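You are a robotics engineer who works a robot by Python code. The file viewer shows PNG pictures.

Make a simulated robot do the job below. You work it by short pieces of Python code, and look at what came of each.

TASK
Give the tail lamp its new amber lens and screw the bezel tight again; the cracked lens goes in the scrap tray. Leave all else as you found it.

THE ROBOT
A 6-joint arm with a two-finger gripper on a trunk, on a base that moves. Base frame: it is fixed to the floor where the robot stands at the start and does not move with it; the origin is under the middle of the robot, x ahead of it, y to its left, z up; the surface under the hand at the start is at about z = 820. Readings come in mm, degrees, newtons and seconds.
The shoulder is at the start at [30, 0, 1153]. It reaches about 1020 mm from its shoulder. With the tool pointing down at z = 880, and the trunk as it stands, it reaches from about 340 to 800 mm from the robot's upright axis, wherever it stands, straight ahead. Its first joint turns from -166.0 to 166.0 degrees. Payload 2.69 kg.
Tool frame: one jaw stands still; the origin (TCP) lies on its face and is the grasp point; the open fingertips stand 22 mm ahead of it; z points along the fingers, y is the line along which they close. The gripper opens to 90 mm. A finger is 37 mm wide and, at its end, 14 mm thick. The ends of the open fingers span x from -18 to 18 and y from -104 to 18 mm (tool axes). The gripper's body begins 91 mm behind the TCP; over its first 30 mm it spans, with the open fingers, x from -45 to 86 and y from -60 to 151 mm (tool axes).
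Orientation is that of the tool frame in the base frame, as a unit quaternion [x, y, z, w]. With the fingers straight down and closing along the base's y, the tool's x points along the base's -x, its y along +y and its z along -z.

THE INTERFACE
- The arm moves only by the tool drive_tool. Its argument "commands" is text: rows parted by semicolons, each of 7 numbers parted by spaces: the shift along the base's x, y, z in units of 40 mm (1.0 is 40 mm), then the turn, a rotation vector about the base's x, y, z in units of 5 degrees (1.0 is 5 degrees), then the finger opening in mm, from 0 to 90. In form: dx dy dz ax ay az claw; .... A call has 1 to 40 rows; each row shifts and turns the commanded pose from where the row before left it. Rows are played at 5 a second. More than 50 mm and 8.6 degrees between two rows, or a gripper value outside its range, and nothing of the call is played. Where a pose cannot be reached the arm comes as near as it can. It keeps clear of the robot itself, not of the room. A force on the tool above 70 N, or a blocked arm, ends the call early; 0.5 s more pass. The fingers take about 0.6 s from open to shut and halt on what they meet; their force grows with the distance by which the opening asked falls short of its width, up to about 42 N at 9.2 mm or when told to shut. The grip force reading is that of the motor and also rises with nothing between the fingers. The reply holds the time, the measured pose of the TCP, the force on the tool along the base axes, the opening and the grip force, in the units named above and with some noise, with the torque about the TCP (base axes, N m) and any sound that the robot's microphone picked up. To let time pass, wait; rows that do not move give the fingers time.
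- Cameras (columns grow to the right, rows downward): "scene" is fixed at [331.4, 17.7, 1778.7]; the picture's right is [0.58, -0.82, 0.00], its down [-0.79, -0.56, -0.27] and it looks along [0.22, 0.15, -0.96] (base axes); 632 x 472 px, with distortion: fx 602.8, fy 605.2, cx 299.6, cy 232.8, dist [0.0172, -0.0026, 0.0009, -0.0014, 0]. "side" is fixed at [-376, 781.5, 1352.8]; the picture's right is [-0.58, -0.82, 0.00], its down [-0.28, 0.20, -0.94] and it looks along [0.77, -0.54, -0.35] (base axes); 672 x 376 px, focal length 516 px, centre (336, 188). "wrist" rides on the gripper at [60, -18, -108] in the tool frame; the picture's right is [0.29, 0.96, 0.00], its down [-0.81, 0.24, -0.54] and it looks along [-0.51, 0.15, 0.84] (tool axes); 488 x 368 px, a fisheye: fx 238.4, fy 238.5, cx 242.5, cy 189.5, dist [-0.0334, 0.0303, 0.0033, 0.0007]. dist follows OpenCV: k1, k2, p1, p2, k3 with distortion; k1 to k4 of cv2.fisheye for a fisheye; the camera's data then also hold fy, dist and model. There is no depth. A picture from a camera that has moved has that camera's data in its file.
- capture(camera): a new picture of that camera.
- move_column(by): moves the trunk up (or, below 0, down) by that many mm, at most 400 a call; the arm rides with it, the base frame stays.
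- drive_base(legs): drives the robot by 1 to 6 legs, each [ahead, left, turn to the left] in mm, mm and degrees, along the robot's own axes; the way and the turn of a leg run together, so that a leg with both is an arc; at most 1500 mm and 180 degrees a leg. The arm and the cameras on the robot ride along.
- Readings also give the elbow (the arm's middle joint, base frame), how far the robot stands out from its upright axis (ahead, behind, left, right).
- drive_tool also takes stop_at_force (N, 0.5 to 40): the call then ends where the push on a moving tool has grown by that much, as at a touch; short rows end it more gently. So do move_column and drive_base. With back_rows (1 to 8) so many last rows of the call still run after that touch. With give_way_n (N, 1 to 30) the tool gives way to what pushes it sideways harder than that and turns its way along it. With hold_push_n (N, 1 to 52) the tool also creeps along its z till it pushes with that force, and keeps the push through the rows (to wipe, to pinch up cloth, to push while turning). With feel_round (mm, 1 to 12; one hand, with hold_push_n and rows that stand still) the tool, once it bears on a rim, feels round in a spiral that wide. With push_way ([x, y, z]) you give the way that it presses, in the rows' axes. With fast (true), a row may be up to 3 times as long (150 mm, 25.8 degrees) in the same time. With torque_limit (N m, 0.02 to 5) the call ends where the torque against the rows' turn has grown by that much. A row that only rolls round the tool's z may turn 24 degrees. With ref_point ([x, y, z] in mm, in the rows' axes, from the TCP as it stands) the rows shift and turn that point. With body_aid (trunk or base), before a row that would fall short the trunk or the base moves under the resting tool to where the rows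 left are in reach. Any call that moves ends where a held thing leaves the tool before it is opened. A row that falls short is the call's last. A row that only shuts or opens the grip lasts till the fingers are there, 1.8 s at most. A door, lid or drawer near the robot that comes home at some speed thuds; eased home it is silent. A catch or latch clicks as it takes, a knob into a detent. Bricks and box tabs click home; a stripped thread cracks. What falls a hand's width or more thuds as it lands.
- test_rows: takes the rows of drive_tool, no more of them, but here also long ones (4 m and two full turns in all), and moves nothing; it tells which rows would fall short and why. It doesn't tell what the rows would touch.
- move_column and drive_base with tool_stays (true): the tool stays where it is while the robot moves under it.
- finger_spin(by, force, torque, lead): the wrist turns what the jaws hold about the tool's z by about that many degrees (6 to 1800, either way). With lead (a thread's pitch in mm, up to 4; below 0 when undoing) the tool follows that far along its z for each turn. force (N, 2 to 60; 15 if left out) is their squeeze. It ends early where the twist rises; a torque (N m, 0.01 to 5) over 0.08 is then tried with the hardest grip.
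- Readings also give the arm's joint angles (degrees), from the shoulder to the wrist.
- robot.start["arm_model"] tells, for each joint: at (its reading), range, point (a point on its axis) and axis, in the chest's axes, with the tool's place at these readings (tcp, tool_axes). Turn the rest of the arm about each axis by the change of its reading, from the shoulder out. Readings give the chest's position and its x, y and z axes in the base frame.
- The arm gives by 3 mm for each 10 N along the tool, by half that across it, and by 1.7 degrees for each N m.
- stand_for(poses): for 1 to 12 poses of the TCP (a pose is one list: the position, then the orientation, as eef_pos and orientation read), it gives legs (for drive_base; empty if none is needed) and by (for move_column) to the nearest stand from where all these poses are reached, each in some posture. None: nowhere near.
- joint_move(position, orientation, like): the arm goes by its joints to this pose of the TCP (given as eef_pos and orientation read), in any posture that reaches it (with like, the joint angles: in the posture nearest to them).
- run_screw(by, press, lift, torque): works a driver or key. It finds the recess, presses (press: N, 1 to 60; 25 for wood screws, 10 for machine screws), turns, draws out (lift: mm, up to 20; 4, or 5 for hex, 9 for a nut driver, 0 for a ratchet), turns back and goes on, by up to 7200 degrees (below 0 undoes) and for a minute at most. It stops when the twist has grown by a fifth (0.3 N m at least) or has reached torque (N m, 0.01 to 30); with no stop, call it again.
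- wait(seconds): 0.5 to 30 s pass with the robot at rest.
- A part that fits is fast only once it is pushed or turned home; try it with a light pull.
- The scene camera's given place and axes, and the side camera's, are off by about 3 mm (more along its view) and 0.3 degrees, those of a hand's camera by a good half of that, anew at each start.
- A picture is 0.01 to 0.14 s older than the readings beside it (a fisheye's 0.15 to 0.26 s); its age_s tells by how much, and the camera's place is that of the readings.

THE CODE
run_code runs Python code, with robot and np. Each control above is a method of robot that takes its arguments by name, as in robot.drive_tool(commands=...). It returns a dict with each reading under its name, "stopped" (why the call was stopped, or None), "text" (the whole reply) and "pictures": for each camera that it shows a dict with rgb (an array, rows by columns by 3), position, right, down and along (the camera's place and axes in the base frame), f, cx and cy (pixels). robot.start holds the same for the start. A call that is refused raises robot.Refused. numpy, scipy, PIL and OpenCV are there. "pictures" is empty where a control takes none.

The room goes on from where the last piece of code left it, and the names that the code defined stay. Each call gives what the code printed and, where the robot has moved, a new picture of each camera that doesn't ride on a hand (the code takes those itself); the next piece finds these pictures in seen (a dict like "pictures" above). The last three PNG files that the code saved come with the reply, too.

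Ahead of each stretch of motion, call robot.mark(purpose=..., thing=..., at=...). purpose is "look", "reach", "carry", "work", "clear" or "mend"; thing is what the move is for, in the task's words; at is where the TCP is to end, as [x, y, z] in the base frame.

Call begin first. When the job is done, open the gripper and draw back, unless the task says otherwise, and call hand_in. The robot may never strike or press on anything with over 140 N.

Request:
begin()

```text
The code runs in /workdir/runs/start0.
t: 0.0
eef_pos: [464.3, -150.9, 1032.8]
orientation: [0.001, 1.0, 0.0, 0.0]
contact_force: [0.4, -0.9, -0.4]
ft_torque: [0.02, 0.0, 0.0]
gripper_width: 89.9
finger_force: 0.0
joint angles: [19.2, 19.7, 0.0, 117.6, 0.0, 42.6, -19.2]
elbow: [194.0, -54.4, 1522.0]
trunk travel left (down, up): [-222.0, 318.0]
robot x, y, heading: [2.4, 1.8, -0.2]
stands out: [524.0, 270.0, 270.0, 270.0]
chest position: [1.2, -0.5, 1153.0]
chest axes: [[1.0, 0.0, -0.0025], [0.0, 1.0, 0.0007], [0.0025, -0.0007, 1.0]]
at 0 s; pictures: scene, side
```

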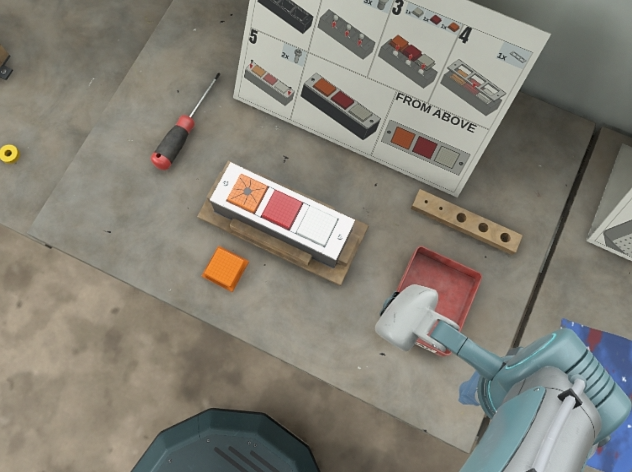

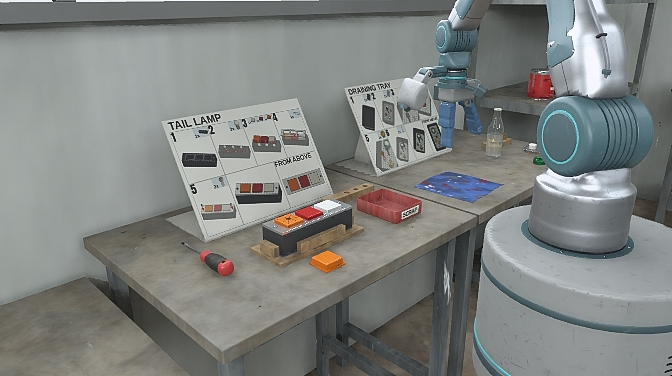

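```python
from PIL import Image
import cv2
print(robot.start.keys())
print(robot.start['arm_model'])
P=robot.start['pictures']
for k,v in P.items(): print(k,{a:b for a,b in v.items() if a!='rgb'})
def crop(p,box,s,name):
    im=Image.fromarray(p['rgb']).crop(box); im=im.resize((int(im.width*s),int(im.height*s)),Image.BICUBIC); im.save(name)
crop(P['scene'],(130,50,400,310),4,'a.png')
crop(P['side'],(150,80,450,290),4,'b.png')
r=robot.capture(camera='wrist')
print(r['text'])
w=r['pictures']['wrist']
print({a:b for a,b in w.items() if a!='rgb'})
crop(w,(0,0,488,368),2.5,'c.png')
```

```text
dict_keys(['stopped', 'text', 't', 'eef_pos', 'orientation', 'contact_force', 'ft_torque', 'gripper_width', 'finger_force', 'joint angles', 'elbow', 'trunk travel left (down, up)', 'robot x, y, heading', 'stands out', 'chest position', 'chest axes', 'pictures', 'arm_model'])
{'at': [19.19, 19.71, 0.0, 117.63, 0.04, 42.57, -19.22], 'range': [[-164.0, 164.0], [-84.0, 118.0], [0.0, 0.0], [2.0, 147.0], [-164.0, 164.0], [-115.0, 115.0], [-172.0, 172.0]], 'point': [[27.6, 0.7, -172.4], [27.1, 0.9, 0.7], [65.6, -12.6, 115.4], [190.6, -56.1, 369.7], [294.9, -92.4, 308.6], [458.3, -149.2, 121.8], [458.5, -149.3, 51.8]], 'axis': [[0.0025, -0.0007, -1.0], [0.3288, 0.9444, 0.0001], [0.0, 0.0, 0.0], [0.3288, 0.9444, 0.0001], [0.6417, -0.2233, -0.7337], [0.3292, 0.9443, 0.0005], [0.004, -0.0008, -1.0]], 'slides': [False, False, False, False, False, False, False], 'tcp': [459.2, -149.4, -116.2], 'tool_axes': [[-1.0, 0.0, -0.004], [0.0, 1.0, -0.0008], [0.004, -0.0008, -1.0]]}
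scene {'position': array([ 331.4,   17.7, 1778.7]), 'right': array([ 0.5776, -0.8163,  0.    ]), 'down': array([-0.7865, -0.5564, -0.2681]), 'along': array([ 0.2189,  0.1548, -0.9634]), 'f': 602.8, 'cx': 299.6, 'cy': 232.8, 'fy': 605.2, 'dist': array([ 0.0172, -0.0026,  0.0009, -0.0014,  0.    ]), 'model': 'radial', 'age_s': 0.035}
wrist {'position': array([ 403.6, -168.6, 1143.2]), 'right': array([-0.2889,  0.9574,  0.001 ]), 'down': array([0.8083, 0.2433, 0.5361]), 'along': array([ 0.513 ,  0.1557, -0.8441]), 'f': 238.4, 'cx': 242.5, 'cy': 189.5, 'fy': 238.5, 'dist': array([-0.0334,  0.0303,  0.0033,  0.0007]), 'model': 'fisheye', 'age_s': 0.233}
side {'position': array([-376. ,  781.5, 1352.8]), 'right': array([-0.5772, -0.8166,  0.    ]), 'down': array([-0.2823,  0.1995, -0.9384]), 'along': array([ 0.7662, -0.5417, -0.3457]), 'f': 516.5, 'cx': 336.0, 'cy': 188.0, 'age_s': 0.03}
taken
{'position': array([ 403.6, -168.6, 1143.2]), 'right': array([-0.2889,  0.9574,  0.001 ]), 'down': array([0.8083, 0.2433, 0.5361]), 'along': array([ 0.513 ,  0.1557, -0.8441]), 'f': 238.4, 'cx': 242.5, 'cy': 189.5, 'fy': 238.5, 'dist': array([-0.0334,  0.0303,  0.0033,  0.0007]), 'model': 'fisheye', 'age_s': 0.233}
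at 0 s; pictures: a.png, b.png, c.png
```

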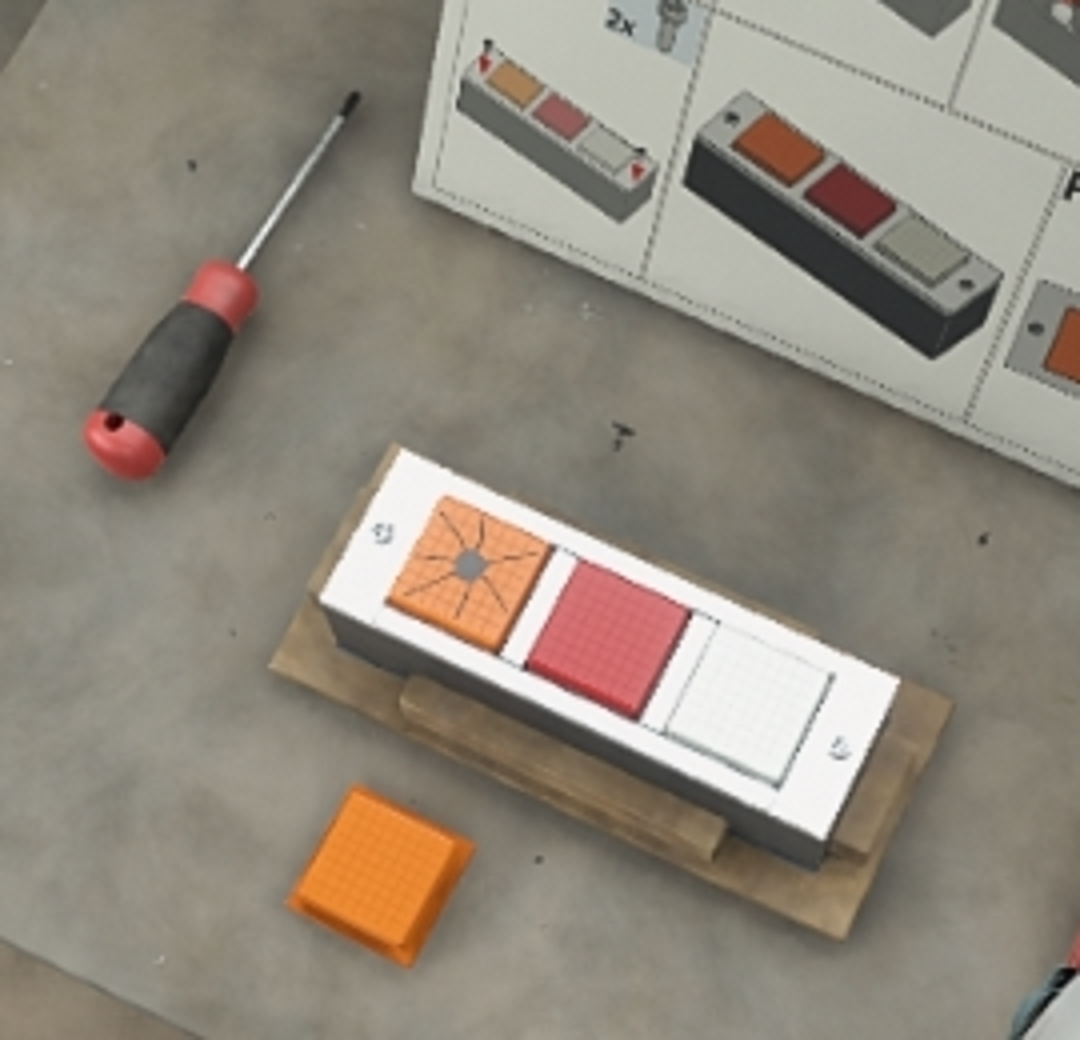

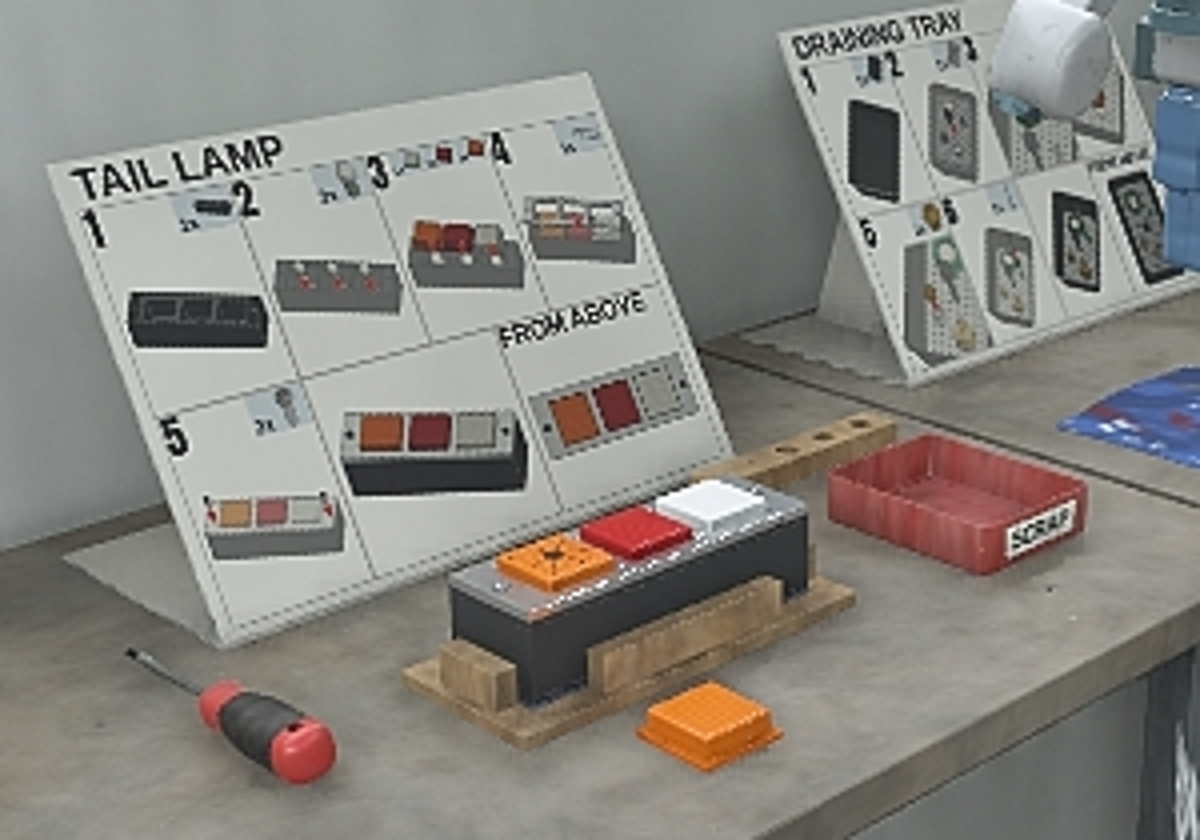

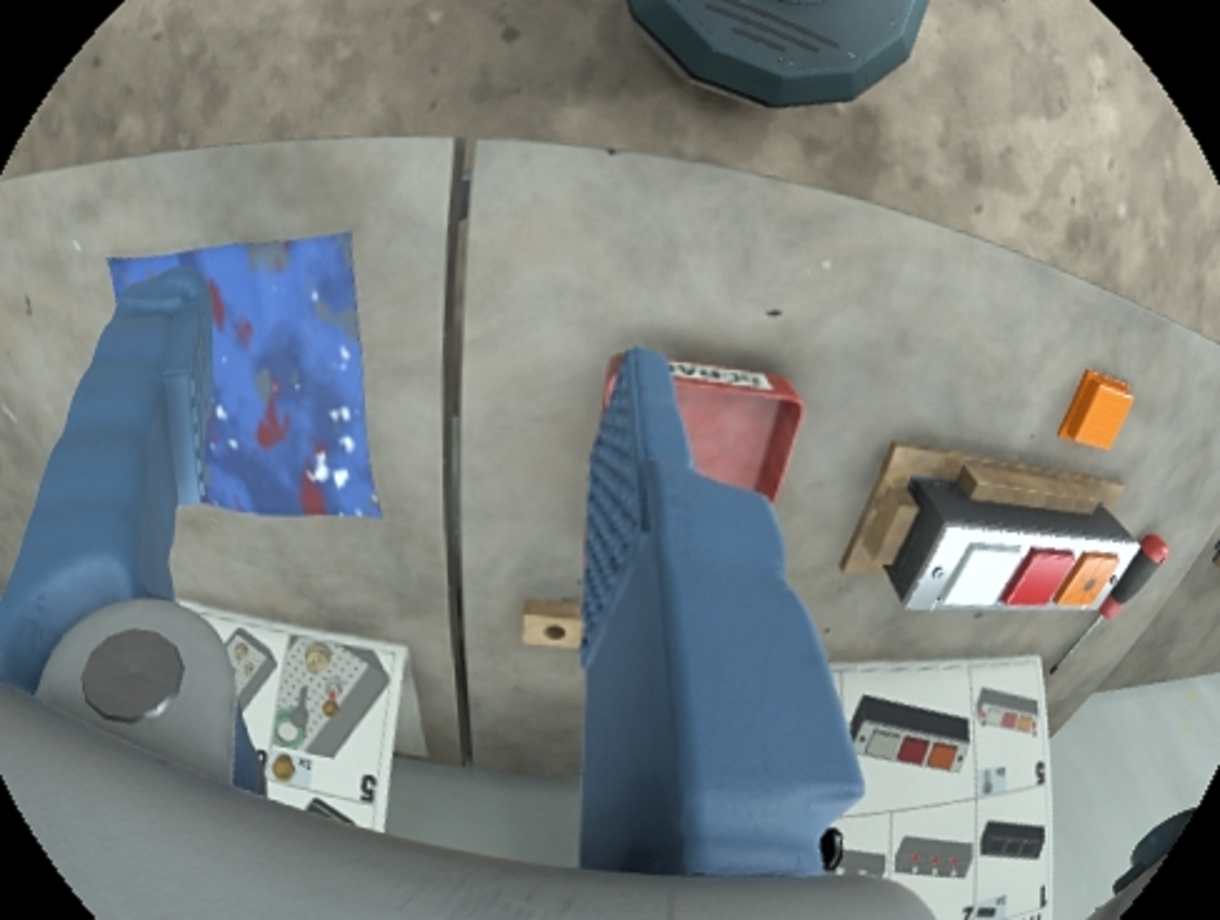

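```python
def cap(cam,n=1):
    ims=[]
    for i in range(n):
        p=robot.capture(camera=cam)['pictures'][cam]; ims.append(p['rgb'].astype(float))
    p=dict(p); p['rgb']=np.clip(np.mean(ims,0)+.5,0,255).astype(np.uint8); p['ims']=ims; return p
S0=cap('scene',8); D0=cap('side',8); W0=cap('wrist',6)
crop(S0,(225,0,560,205),4,'a.png')
crop(S0,(390,170,550,380),5,'b.png')
crop(S0,(190,150,380,300),7,'c.png')
```

```text
at 0 s; pictures: a.png, b.png, c.png
```

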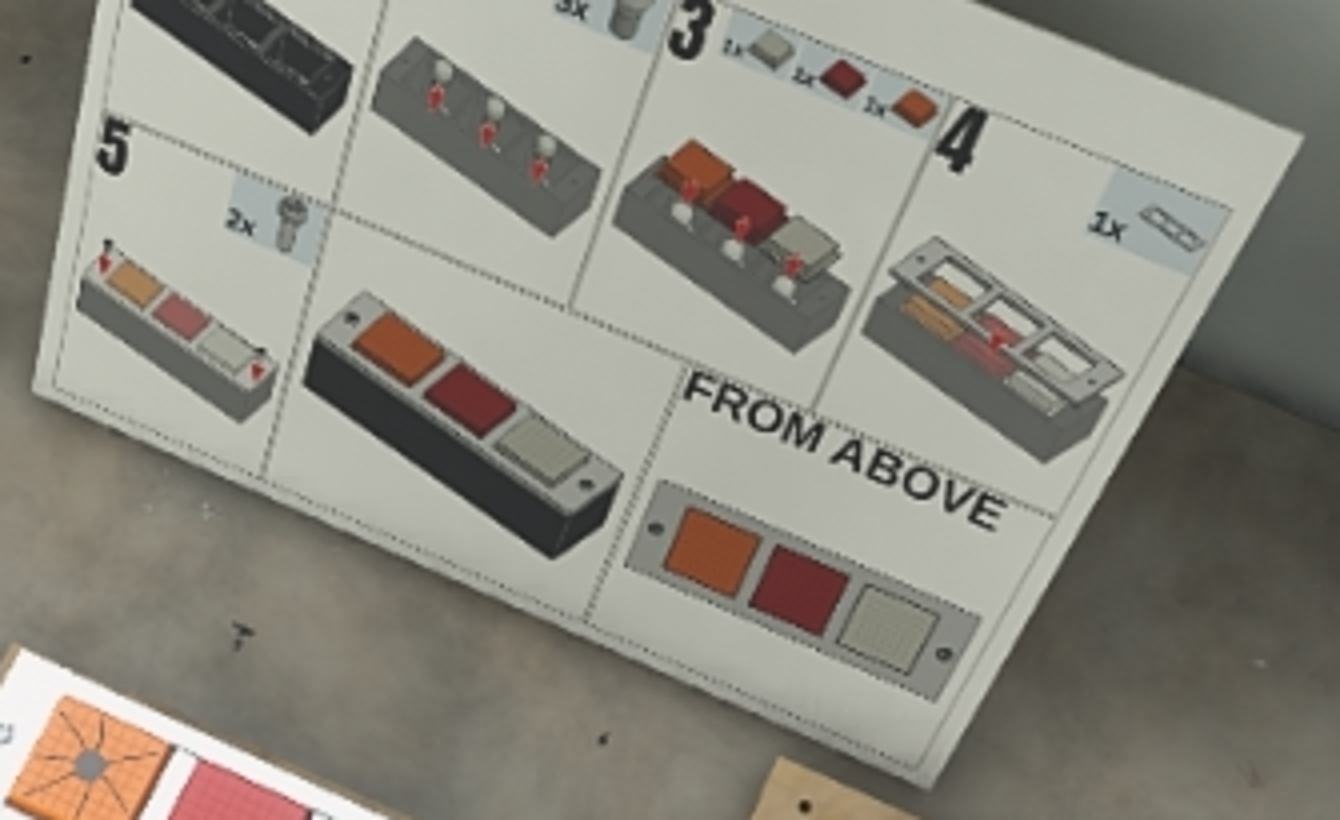

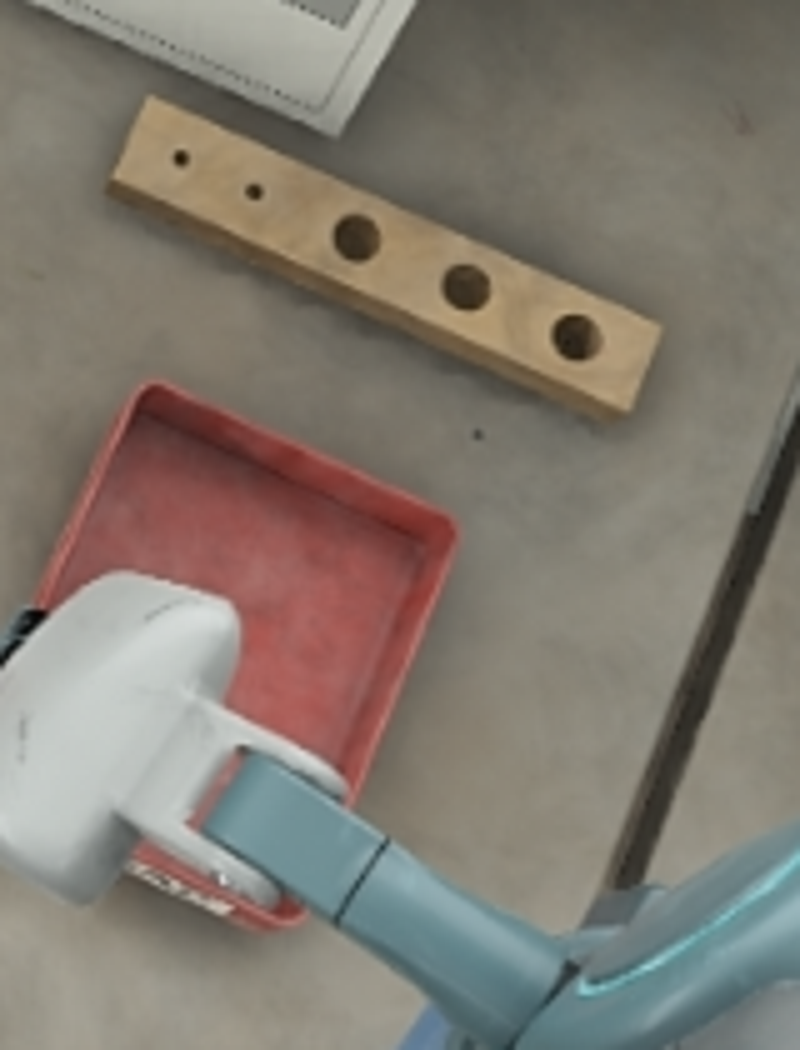

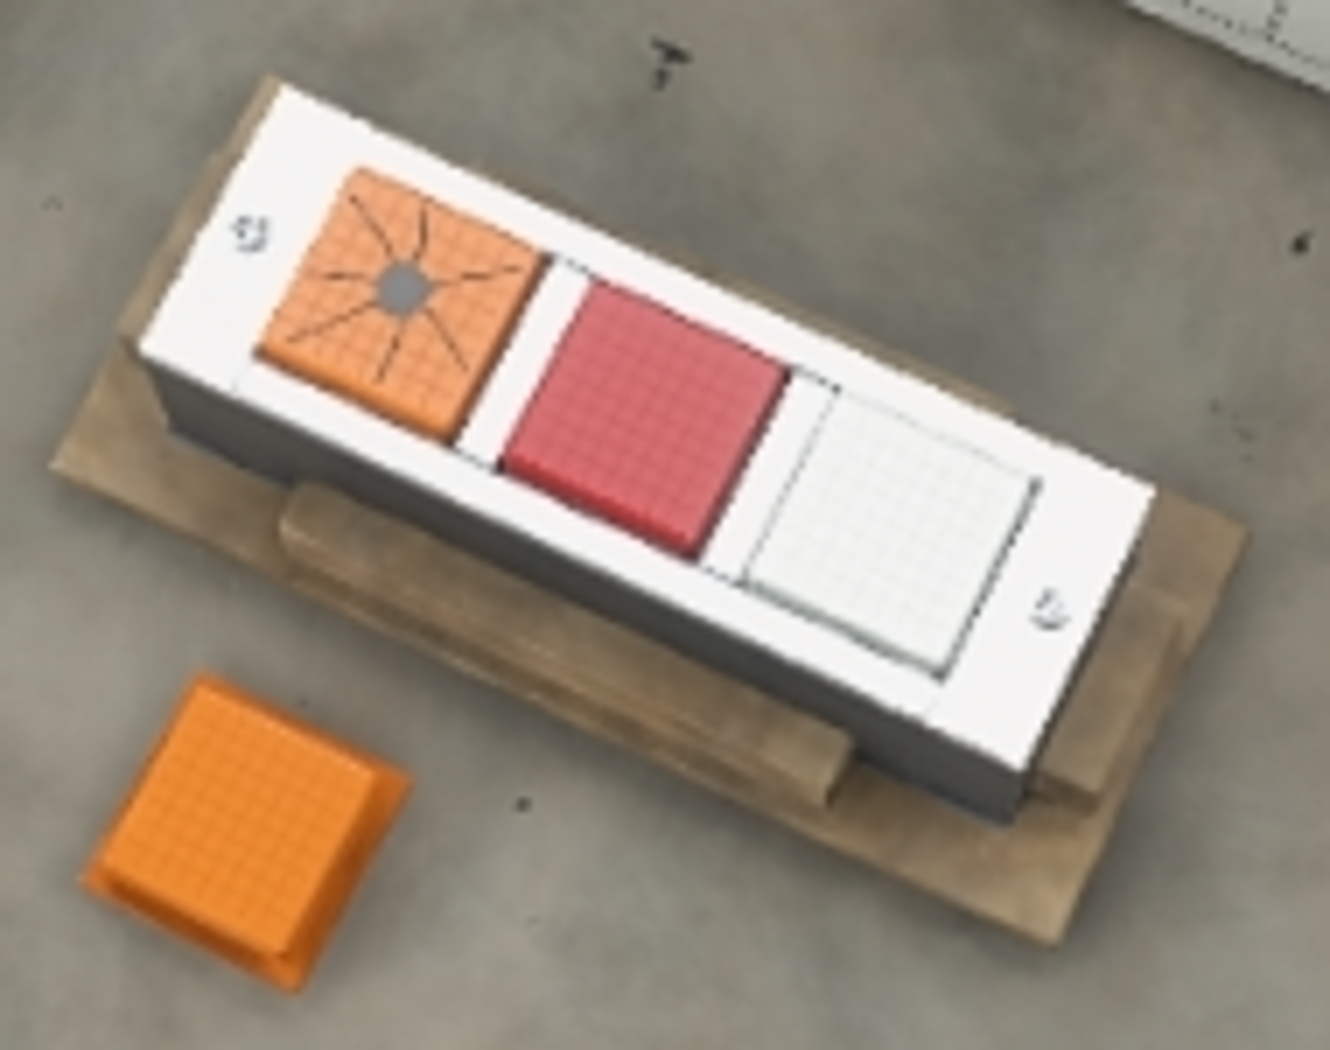

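```python
from scipy.spatial.transform import Rotation as Rot
from scipy.optimize import least_squares
def Kof(p): return np.array([[p['f'],0,p['cx']],[0,p.get('fy',p['f']),p['cy']],[0,0,1.]])
def Rof(p):
    R=np.array([p['right'],p['down'],p['along']],float); u,s,vt=np.linalg.svd(R); return u@vt
def ray(p,uv):
    uv=np.array(uv,float).reshape(1,1,2); K=Kof(p)
    if p.get('model')=='fisheye':
        x=(uv[0,0,0]-K[0,2])/K[0,0]; y=(uv[0,0,1]-K[1,2])/K[1,1]; td=np.hypot(x,y); k=p['dist']; t=td
        for i in range(30):
            f=t*(1+k[0]*t**2+k[1]*t**4+k[2]*t**6+k[3]*t**8)-td; t-=f/(1+3*k[0]*t**2+5*k[1]*t**4+7*k[2]*t**6+9*k[3]*t**8)
        d=np.array([np.sin(t)*x/max(td,1e-9),np.sin(t)*y/max(td,1e-9),np.cos(t)])
    else:
        n=cv2.undistortPoints(uv,K,np.array(p.get('dist',np.zeros(5)),float))[0,0]; d=np.array([n[0],n[1],1.])
    d=Rof(p).T@d; return d/np.linalg.norm(d)
def proj(p,X):
    X=np.atleast_2d(np.array(X,float)); c=(X-p['position'])@Rof(p).T; K=Kof(p)
    if p.get('model')=='fisheye':
        r=np.hypot(c[:,0],c[:,1]); t=np.arctan2(r,c[:,2]); k=p['dist']; td=t*(1+k[0]*t**2+k[1]*t**4+k[2]*t**6+k[3]*t**8)
        o=np.c_[K[0,0]*td*c[:,0]/r+K[0,2],K[1,1]*td*c[:,1]/r+K[1,2]]
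    else:
        o=cv2.projectPoints(c,np.zeros(3),np.zeros(3),K,np.array(p.get('dist',np.zeros(5)),float))[0][:,0]
    return o
def onz(p,uv,z):
    d=ray(p,uv); return p['position']+d*(z-p['position'][2])/d[2]
def tri(obs):
    A=np.zeros((3,3));b=np.zeros(3)
    for p,uv in obs:
        d=ray(p,uv); M=np.eye(3)-np.outer(d,d); A+=M; b+=M@p['position']
    X=np.linalg.solve(A,b)
    return X,[np.round(proj(p,X)[0]-uv,1).tolist() for p,uv in obs]
def un(box,s,uv): return np.array([box[0]+(uv[0])/s-.5, box[1]+(uv[1])/s-.5])
np.set_printoptions(precision=2,suppress=True,linewidth=150)
crop(D0,(240,175,430,285),7,'a.png')
crop(D0,(170,225,260,290),12,'b.png')
crop(W0,(325,135,485,285),7,'c.png')
```

```text
at 0 s; pictures: a.png, b.png, c.png
```

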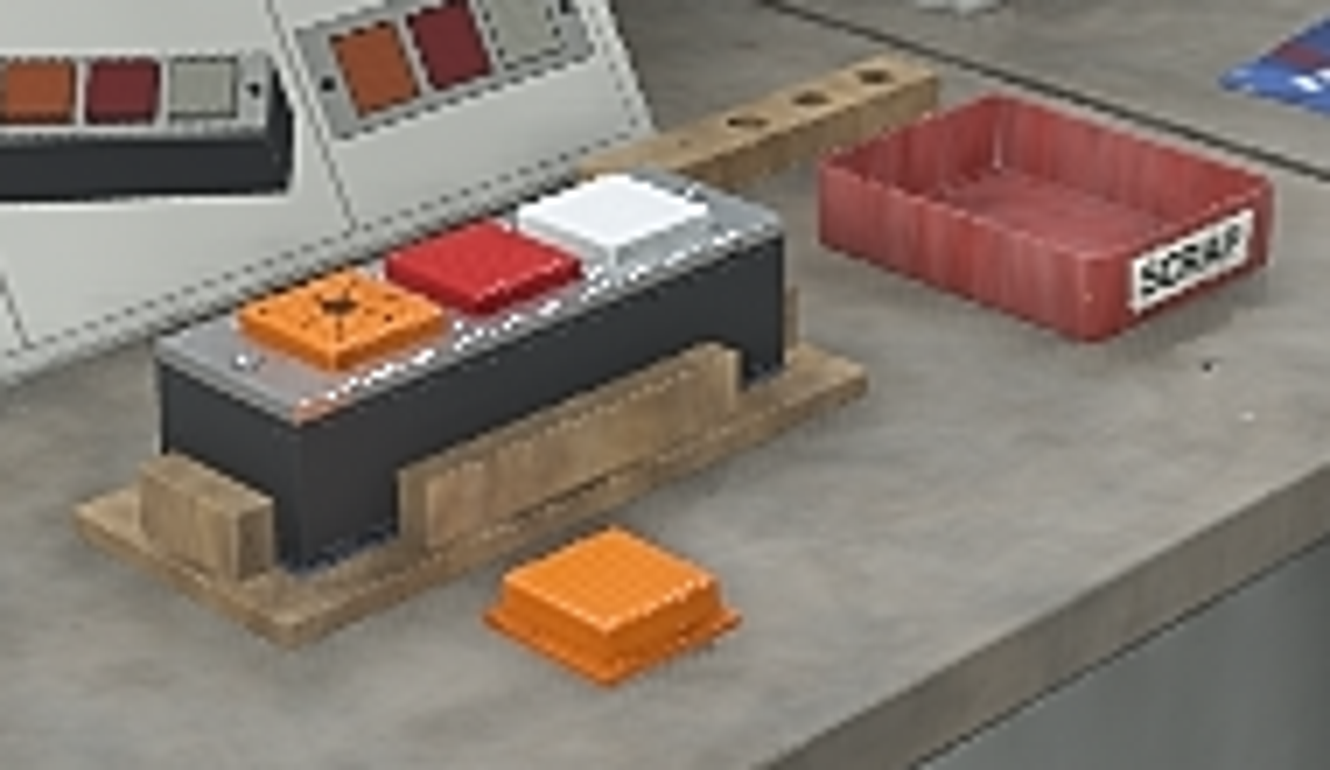

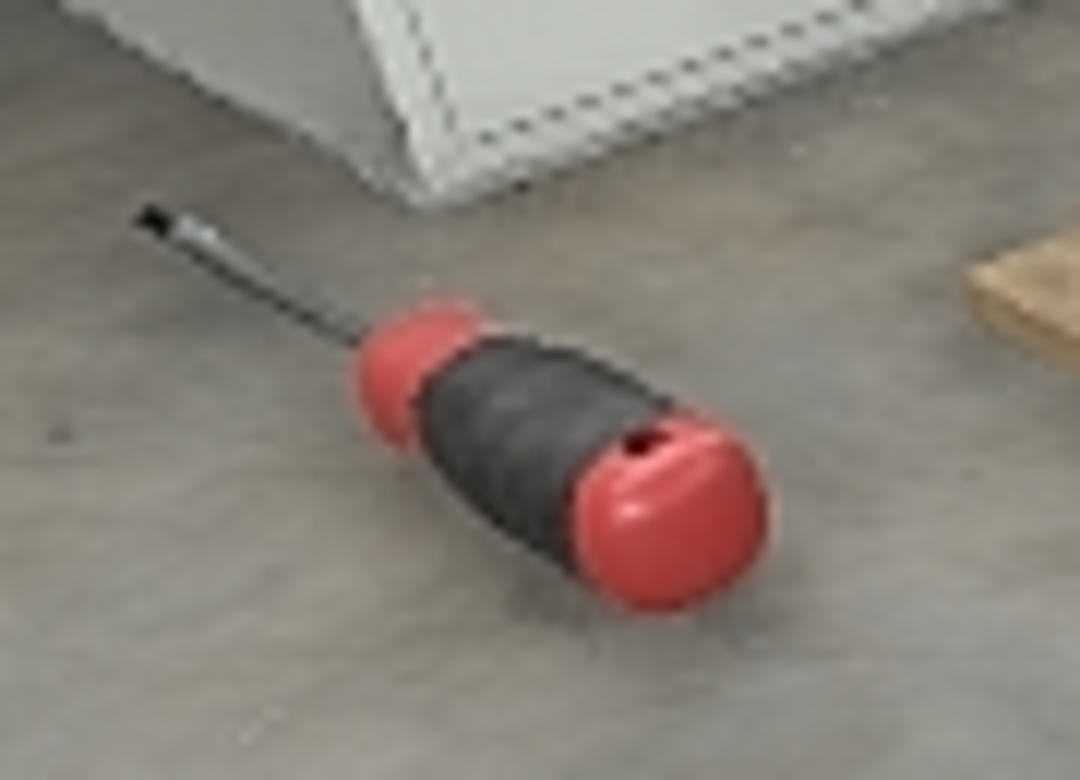

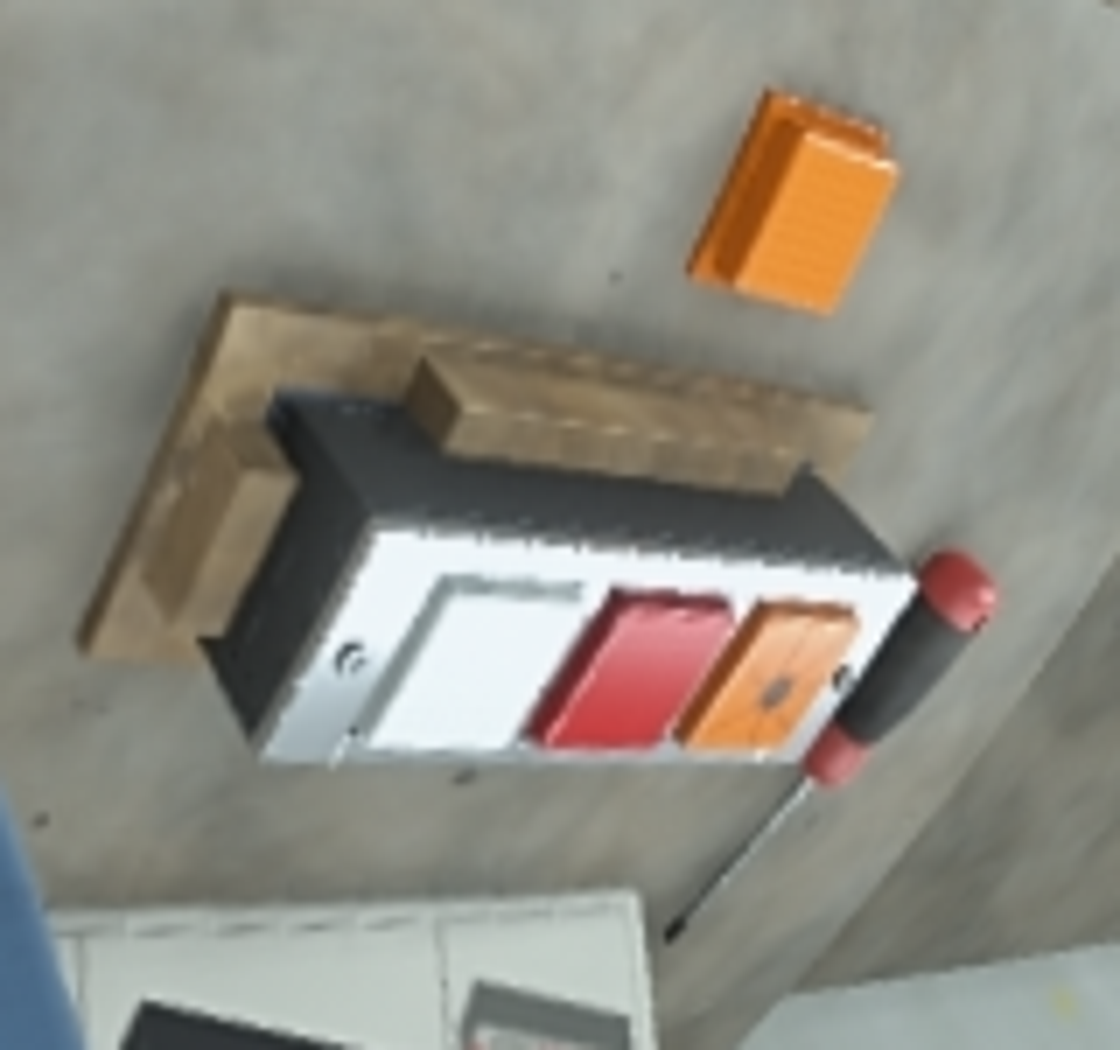

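```python
s=lambda u,v:(S0,un((190,150),7,(u,v)))
d=lambda u,v:(D0,un((240,175),7,(u,v)))
w=lambda u,v:(W0,un((325,135),7,(u,v)))
s4=lambda u,v:(S0,un((130,50),4,(u,v)))
s5=lambda u,v:(S0,un((390,170),5,(u,v)))
d12=lambda u,v:(D0,un((170,225),12,(u,v)))
OBS={
'bez NL':[s(138,347),d(300,412),w(916,580)],
'bez FL':[s(282,84),d(157,347)],
'bez FR':[s(1157,491),w(260,756)],
'bez NR':[s(1020,768),d(782,220),w(373,527)],
'scrL':[s(251,233),d(249,359),w(843,677)],
'scrR':[s(1050,610),d(692,191),w(352,657)],
'crack':[s(402,287),d(338,303),w(776,692)],
'nl NL':[s(78,882),d(608,682)],
'nl NR':[s(297,994),d(741,618),w(768,90)],
'nl FR':[s(414,777),w(689,272)],
'nl top FR':[s(378,768),d(614,526),w(735,288)],
'nl top FL':[s(200,680),d(502,578),w(832,314)],
'nl top NL':[s(98,862),d(610,630),w(898,167)],
'nl top NR':[s(278,955),d(716,573),w(806,130)],
'tip':[s4(357,92),d12(140,210),w(668,940)],
'hole':[s4(115,421),d12(642,441),w(982,622)],
'collar':[s4(240,268),w(812,778)],
'dot':[s(523,803),w(616,276)],
'dot2':[s(1301,244),w(41,821)],
'dot3':[s(668,56),w(464,777)],
'h3':[s5(356,238),d(747,122)],
'h4':[s5(466,287),d(811,98)],
'h5':[s5(577,337),d(874,76),(W0,un((0,0),2.5,(555,632)))],
'board NR':[s(1058,942),d(866,372),w(226,297)],
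'board NL':[s(50,462),d(288,628),w(874,412)],
'poster L':[s4(414,192),d12(425,205),w(638,892)],
}
for k,o in OBS.items(): print(k,*tri(o))
crop(S0,(140,60,240,180),10,'a.png')
```

```text
bez NL [497.02 305.22 888.18] [[1.0, 0.5], [-1.0, -0.5], [0.3, -0.8]]
bez FL [564.36 317.44 887.54] [[0.3, 0.9], [-0.7, -0.3]]
bez FR [601.28 102.98 887.74] [[0.7, -0.4], [0.5, -0.5]]
bez NR [534.11  92.44 885.75] [[1.3, -1.1], [0.4, 0.5], [1.1, -0.3]]
scrL [532.92 301.19 890.74] [[0.7, -0.1], [-0.4, -0.2], [0.3, -0.6]]
scrR [566.02 107.19 889.75] [[0.9, -1.2], [0.5, 0.3], [0.8, -0.5]]
crack [540.93 264.24 896.73] [[0.8, -0.2], [-0.2, 0.1], [0.5, -0.4]]
nl NL [397.79 259.27 825.92] [[0.1, 0.3], [-0.2, -0.1]]
nl NR [407.9  202.67 823.61] [[0.9, -0.4], [0.1, 0.4], [0.7, -0.0]]
nl FR [463.46 212.29 821.44] [[0.2, -0.2], [0.1, -0.2]]
nl top FR [458.33 215.65 837.84] [[0.9, 0.1], [-0.2, 0.3], [0.6, -0.0]]
nl top FL [451.21 261.85 837.55] [[0.6, 0.0], [-0.3, 0.0], [0.3, -0.3]]
nl top NL [404.68 254.22 837.48] [[1.2, 0.0], [-0.4, 0.3], [0.8, -0.3]]
nl top NR [411.52 208.62 838.43] [[1.0, -0.5], [0.5, 0.8], [0.9, 0.4]]
tip [704.8  454.8  827.08] [[0.8, 0.2], [-0.6, -0.5], [0.3, -0.5]]
hole [515.8  432.62 853.29] [[0.5, 0.3], [-0.6, -0.4], [0.1, -0.4]]
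collar [607.44 442.91 833.38] [[0.8, -0.7], [0.4, -0.5]]
dot [473.86 188.36 819.06] [[0.3, -0.4], [0.2, -0.4]]
dot2 [694.11 115.15 819.65] [[1.1, -0.5], [0.7, -0.6]]
dot3 [646.32 268.55 819.05] [[1.3, -0.9], [0.8, -0.8]]
h3 [719.2  -29.44 838.76] [[-0.2, -0.7], [0.4, 0.1]]
h4 [725.61 -66.95 839.1 ] [[-0.2, -0.9], [0.5, 0.1]]
h5 [ 734.2  -107.2   837.28] [[1.5, -0.9], [0.7, 0.3], [1.4, -0.2]]
board NR [517.88  66.8  827.36] [[1.2, -0.4], [0.6, 0.8], [1.2, 0.7]]
board NL [473.36 323.93 829.98] [[0.8, 0.4], [-0.5, 0.1], [0.4, -0.0]]
poster L [681.71 406.92 824.52] [[0.6, -0.2], [-0.5, -0.7], [0.2, -0.9]]
at 0 s; pictures: a.png
```

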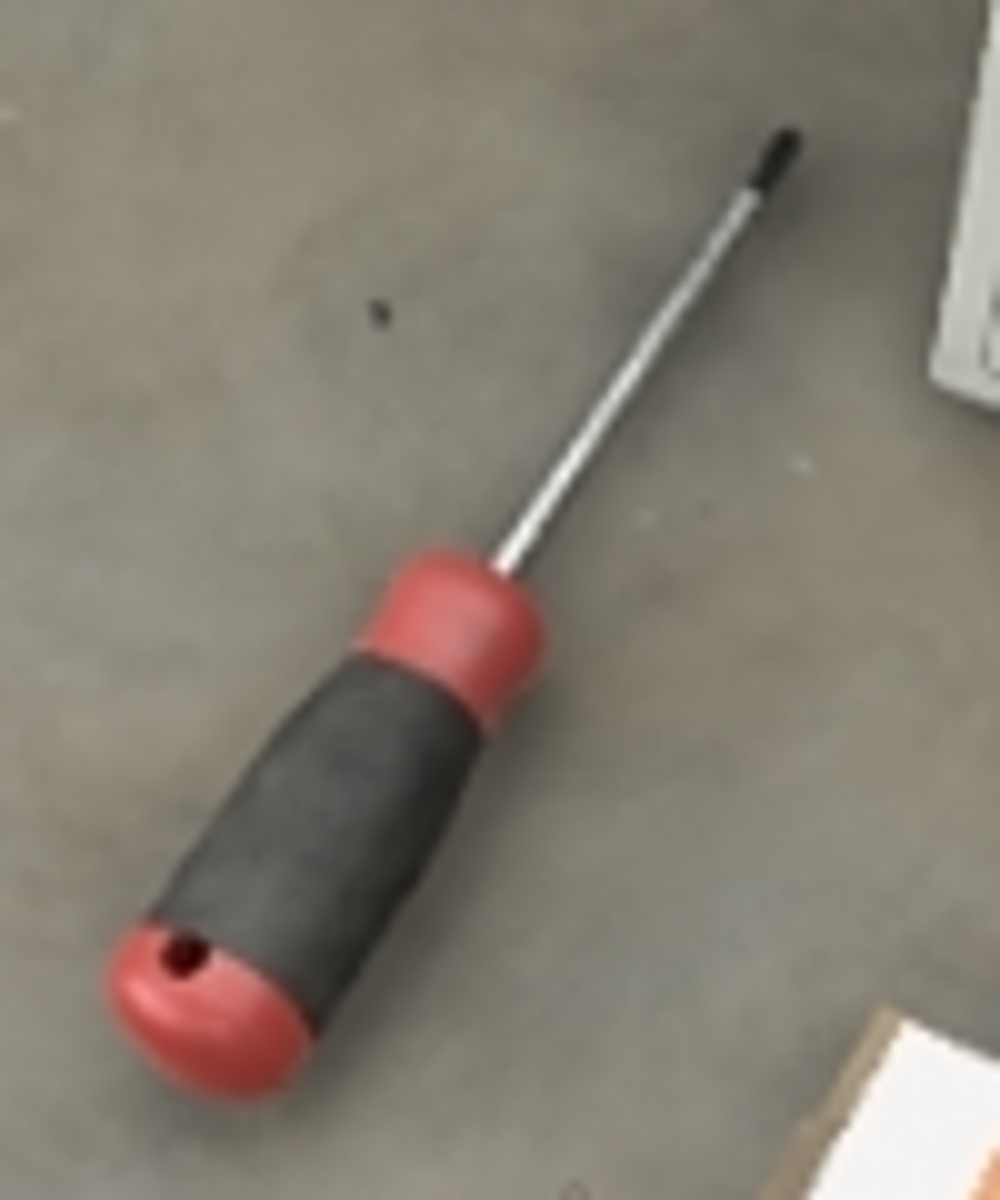

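```python
for n,uv in dict(cornerNL=(33,228),e1=(250,342),e2=(470,452),l1=(100,120),l2=(180,0)).items(): print(n,onz(S0,uv,820))
for n,uv in dict(cornerNL=(222,350),e2=(476,217),FL=(84,238)).items(): print('side',n,onz(D0,uv,820))
s10=lambda u,v:un((140,60),10,(u,v))
print('tip',onz(S0,s10(792,130),828),'collar',onz(S0,s10(497,580),834),'rear',onz(S0,s10(180,1070),837))
print('width',np.linalg.norm(onz(S0,s10(262,752),836)-onz(S0,s10(430,862),836)),np.linalg.norm(onz(S0,s10(148,918),836)-onz(S0,s10(320,1032),836)),np.linalg.norm(onz(S0,s10(380,605),836)-onz(S0,s10(520,695),836)))
for n,uv in dict(a=(152,97),b=(662,325),c=(630,412),d=(109,178),h1=(181,158),h2=(254,191)).items(): print('block',n,onz(S0,s5(*uv)[1],839))
for n,uv in dict(a=(147,375),b=(465,520),c=(290,935)).items(): print('tray',n,onz(S0,s5(*uv)[1],855))
crop(D0,(385,0,515,160),7,'a.png')
crop(S0,(360,270,632,472),4.5,'b.png')
crop(W0,(0,90,360,368),3.6,'c.png')
```

```text
cornerNL [302.55 534.87 820.  ]
e1 [359.58 132.94 820.  ]
e2 [ 420.04 -232.04  820.  ]
l1 [514.59 571.41 820.  ]
l2 [784.31 607.72 820.  ]
side cornerNL [294.24 532.71 820.  ]
side e2 [ 418.36 -224.02  820.  ]
side FL [869.59 630.23 820.  ]
tip [703.84 455.9  828.  ] collar [603.69 442.18 834.  ] rear [501.84 428.81 837.  ]
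width 35.6505074191144 36.34040206014345 29.761973123290684
block a [720.89  49.81 839.  ]
block b [ 750.12 -126.06  839.  ]
block c [ 719.04 -132.01  839.  ]
block d [689.    46.36 839.  ]
block h1 [708.47  30.75 839.  ]
block h2 [712.65   5.23 839.  ]
tray a [634.69   1.02 855.  ]
tray b [ 652.61 -104.75  855.  ]
tray c [ 512.87 -126.4   855.  ]
at 0 s; pictures: a.png, b.png, c.png
```

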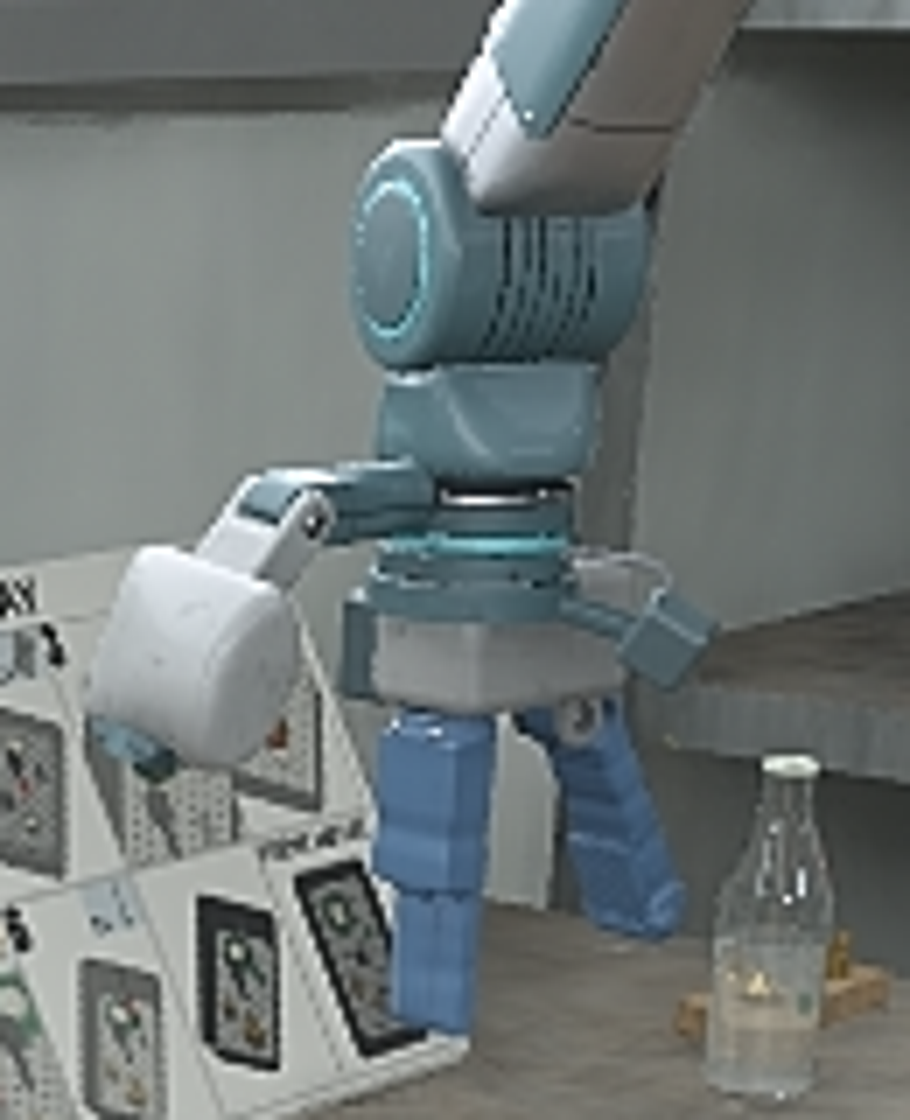

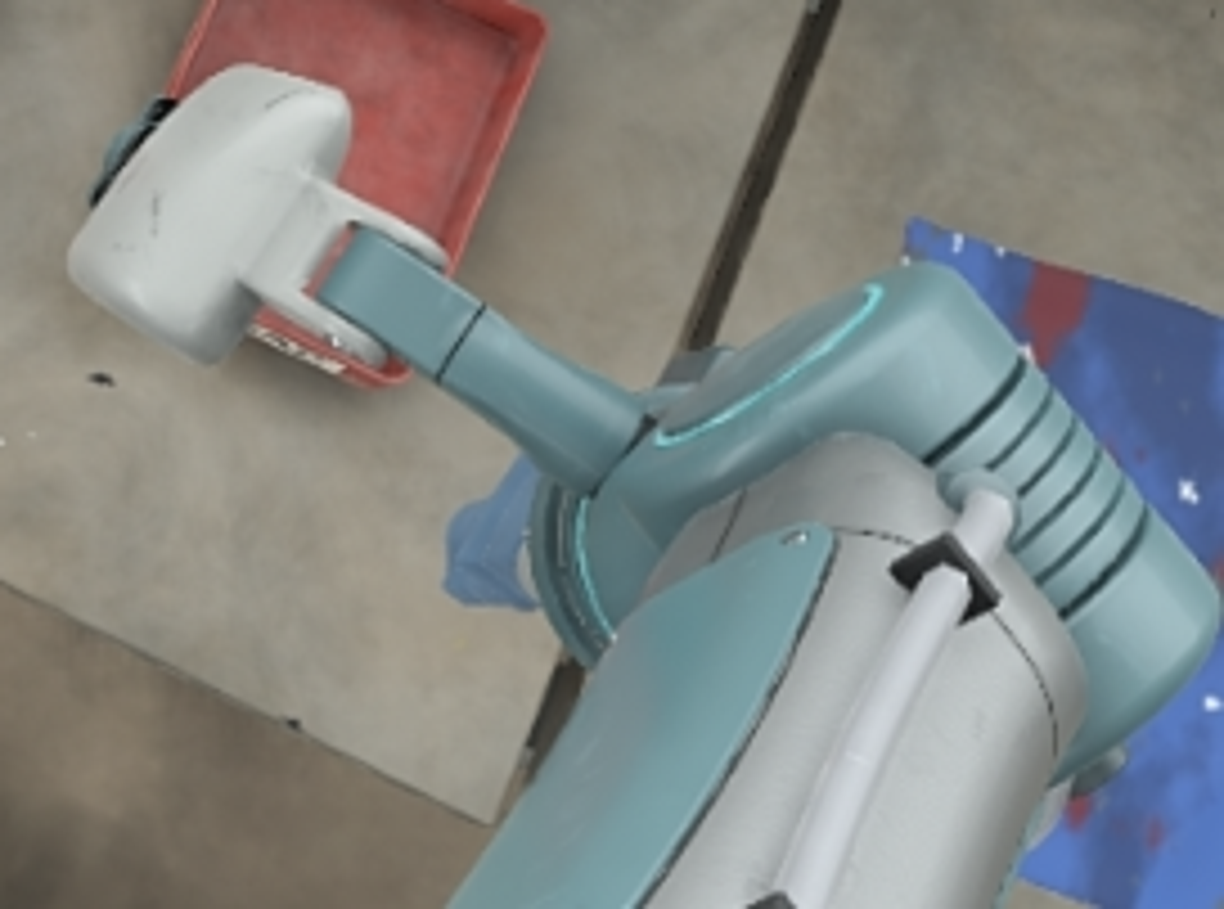

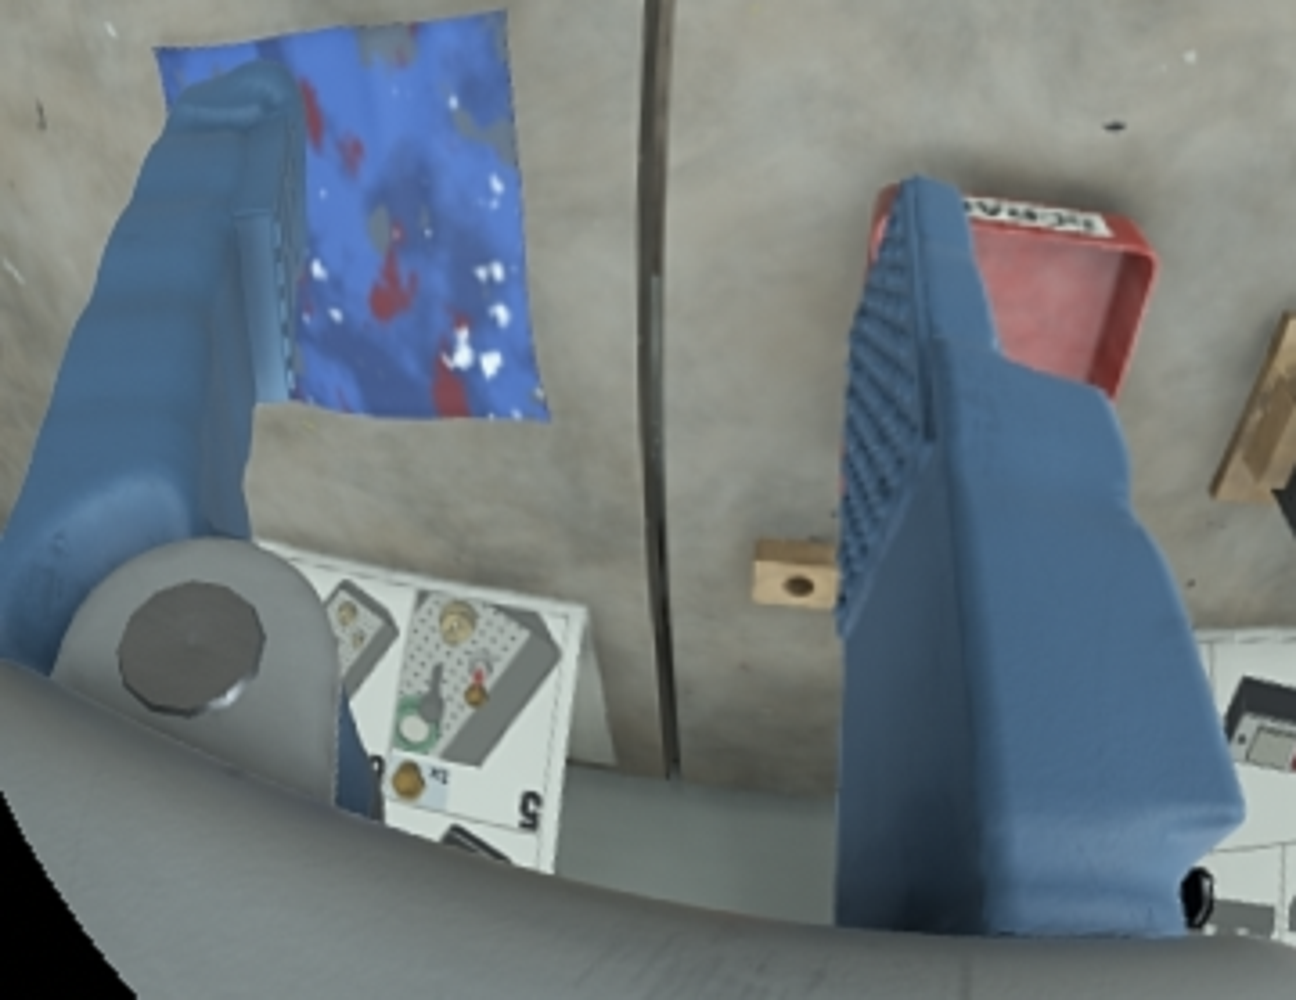

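```python
st=robot.start
def TR(r): return np.array(r['eef_pos'],float),Rot.from_quat(r['orientation'])
p0,R0=TR(st)
def intool(p,pos,R):
    q=dict(p); Ri=R.inv(); q['position']=Ri.apply(p['position']-pos)
    for k in('right','down','along'): q[k]=Ri.apply(p[k])
    return q
WT=intool(W0,p0,R0); print(WT['position'],WT['right'],WT['down'],WT['along'])
print(st['eef_pos'],st['orientation'])
r=robot.capture(camera='wrist'); print({k:v for k,v in r.items() if k!='pictures'}); print(r['pictures']['wrist']['position'],W0['position'])
def onx(p,uv,x):
    d=ray(p,uv); return p['position']+d*(x-p['position'][0])/d[0]
c=lambda u,v:un((0,90),3.6,(u,v))
for n,uv,xs in [('pivot',(192,648),(18,22,25)),('fix tip in',(915,177),(12,18)),('fix tip out',(960,188),(12,18)),('fix pad rear top',(930,442),(16,18)),('fix pad rear bot',(840,636),(-16,-18)),('fix pad tip bot',(850,330),(-12,-16,-18)),
  ('mov tip',(285,68),(12,18)),('mov pad rear top',(272,213),(16,18)),('mov pad rear bot',(292,400),(-16,-18)),('mov tip out',(185,95),(18,)),('fix step',(1000,350),(18,)),('fix step2',(1108,392),(18,))]:
    print(n,[onx(WT,c(*uv),x) for x in xs])
DT=intool(D0,p0,R0)
e=lambda u,v:un((385,0),7,(u,v))
print(tri([(WT,c(192,648)),(DT,e(580,718))]))
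def rect(p,O,U,V,w,h,s):
    uu,vv=np.meshgrid(np.arange(int(w*s))/s,np.arange(int(h*s))/s)
    X=np.array(O,float)+uu.reshape(-1,1)*np.array(U,float)+vv.reshape(-1,1)*np.array(V,float)
    m=proj2(p,X).reshape(uu.shape+(2,)).astype(np.float32)
    return cv2.remap(p['rgb'],m[...,0],m[...,1],cv2.INTER_CUBIC)
def proj2(p,X):
    if p.get('model')=='fisheye': return proj(p,X)
    X=np.atleast_2d(X); c=(X-p['position'])@Rof(p).T; K=Kof(p); k=p.get('dist',np.zeros(5))
    x=c[:,0]/c[:,2];y=c[:,1]/c[:,2];r2=x*x+y*y; f=1+k[0]*r2+k[1]*r2**2+k[4]*r2**3
    xd=x*f+2*k[2]*x*y+k[3]*(r2+2*x*x); yd=y*f+k[2]*(r2+2*y*y)+2*k[3]*x*y
    return np.c_[K[0,0]*xd+K[0,2],K[1,1]*yd+K[1,2]]
def grid(im,s,step,u0,v0,du=1,dv=1):
    im=im.copy(); ov=im.copy()
    for i in np.arange(0,im.shape[1]/s,step):
        cv2.line(ov,(int(round(i*s)),0),(int(round(i*s)),im.shape[0]),(255,255,0),1); cv2.putText(im,'%g'%(u0+du*i),(int(i*s)+2,12),0,.4,(255,0,0),1); cv2.putText(ov,'%g'%(u0+du*i),(int(i*s)+2,12),0,.4,(255,0,0),1)
    for i in np.arange(0,im.shape[0]/s,step):
        cv2.line(ov,(0,int(round(i*s))),(im.shape[1],int(round(i*s))),(255,255,0),1); cv2.putText(im,'%g'%(v0+dv*i),(2,int(i*s)-2),0,.4,(255,0,0),1); cv2.putText(ov,'%g'%(v0+dv*i),(2,int(i*s)-2),0,.4,(255,0,0),1)
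    return cv2.addWeighted(im,.75,ov,.25,0)
im=rect(WT,[18,-130,40],[0,1,0],[0,0,-1],180,140,6)
Image.fromarray(grid(im,6,10,-130,40,1,-1)).save('a.png')
```

```text
[  60.66  -17.82 -110.4 ] [ 0.29  0.96 -0.  ] [-0.81  0.24 -0.54] [-0.51  0.16  0.84]
[464.3, -150.9, 1032.8] [0.001, 1.0, 0.0, 0.0]
{'stopped': None, 'text': 'taken', 'taken': ''}
[ 403.6 -168.6 1143.2] [ 403.6 -168.6 1143.2]
pivot [array([ 18.  , -45.3 , -89.12]), array([ 22.  , -42.72, -91.11]), array([ 25.  , -40.79, -92.61])]
fix tip in [array([12.  ,  4.62, 34.03]), array([18.  ,  1.85, 16.22])]
fix tip out [array([12.  , 13.28, 35.3 ]), array([18.  ,  9.44, 17.34])]
fix pad rear top [array([ 16.  ,   1.1 , -48.45]), array([ 18.  ,   0.25, -51.22])]
fix pad rear bot [array([-16.  ,   1.3 , -46.28]), array([-18.  ,   1.8 , -44.61])]
fix pad tip bot [array([-12.  ,  -0.06,  16.82]), array([-16.  ,   0.92,  23.83]), array([-18.  ,   1.41,  27.33])]
mov tip [array([  12.  , -109.49,   15.18]), array([ 18.  , -98.19,  -0.3 ])]
mov pad rear top [array([ 16.  , -72.37, -38.35]), array([ 18.  , -69.93, -41.58])]
mov pad rear bot [array([-16.  , -76.77, -31.9 ]), array([-18.  , -78.31, -29.85])]
mov tip out [array([  18.  , -104.46,  -17.37])]
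fix step [array([ 18.  ,   9.47, -31.62])]
fix step2 [array([ 18.  ,  22.17, -34.44])]
(array([ -2.76, -58.17, -79.54]), [[0.1, 2.4], [0.2, 0.2]])
at 0 s; pictures: a.png
```

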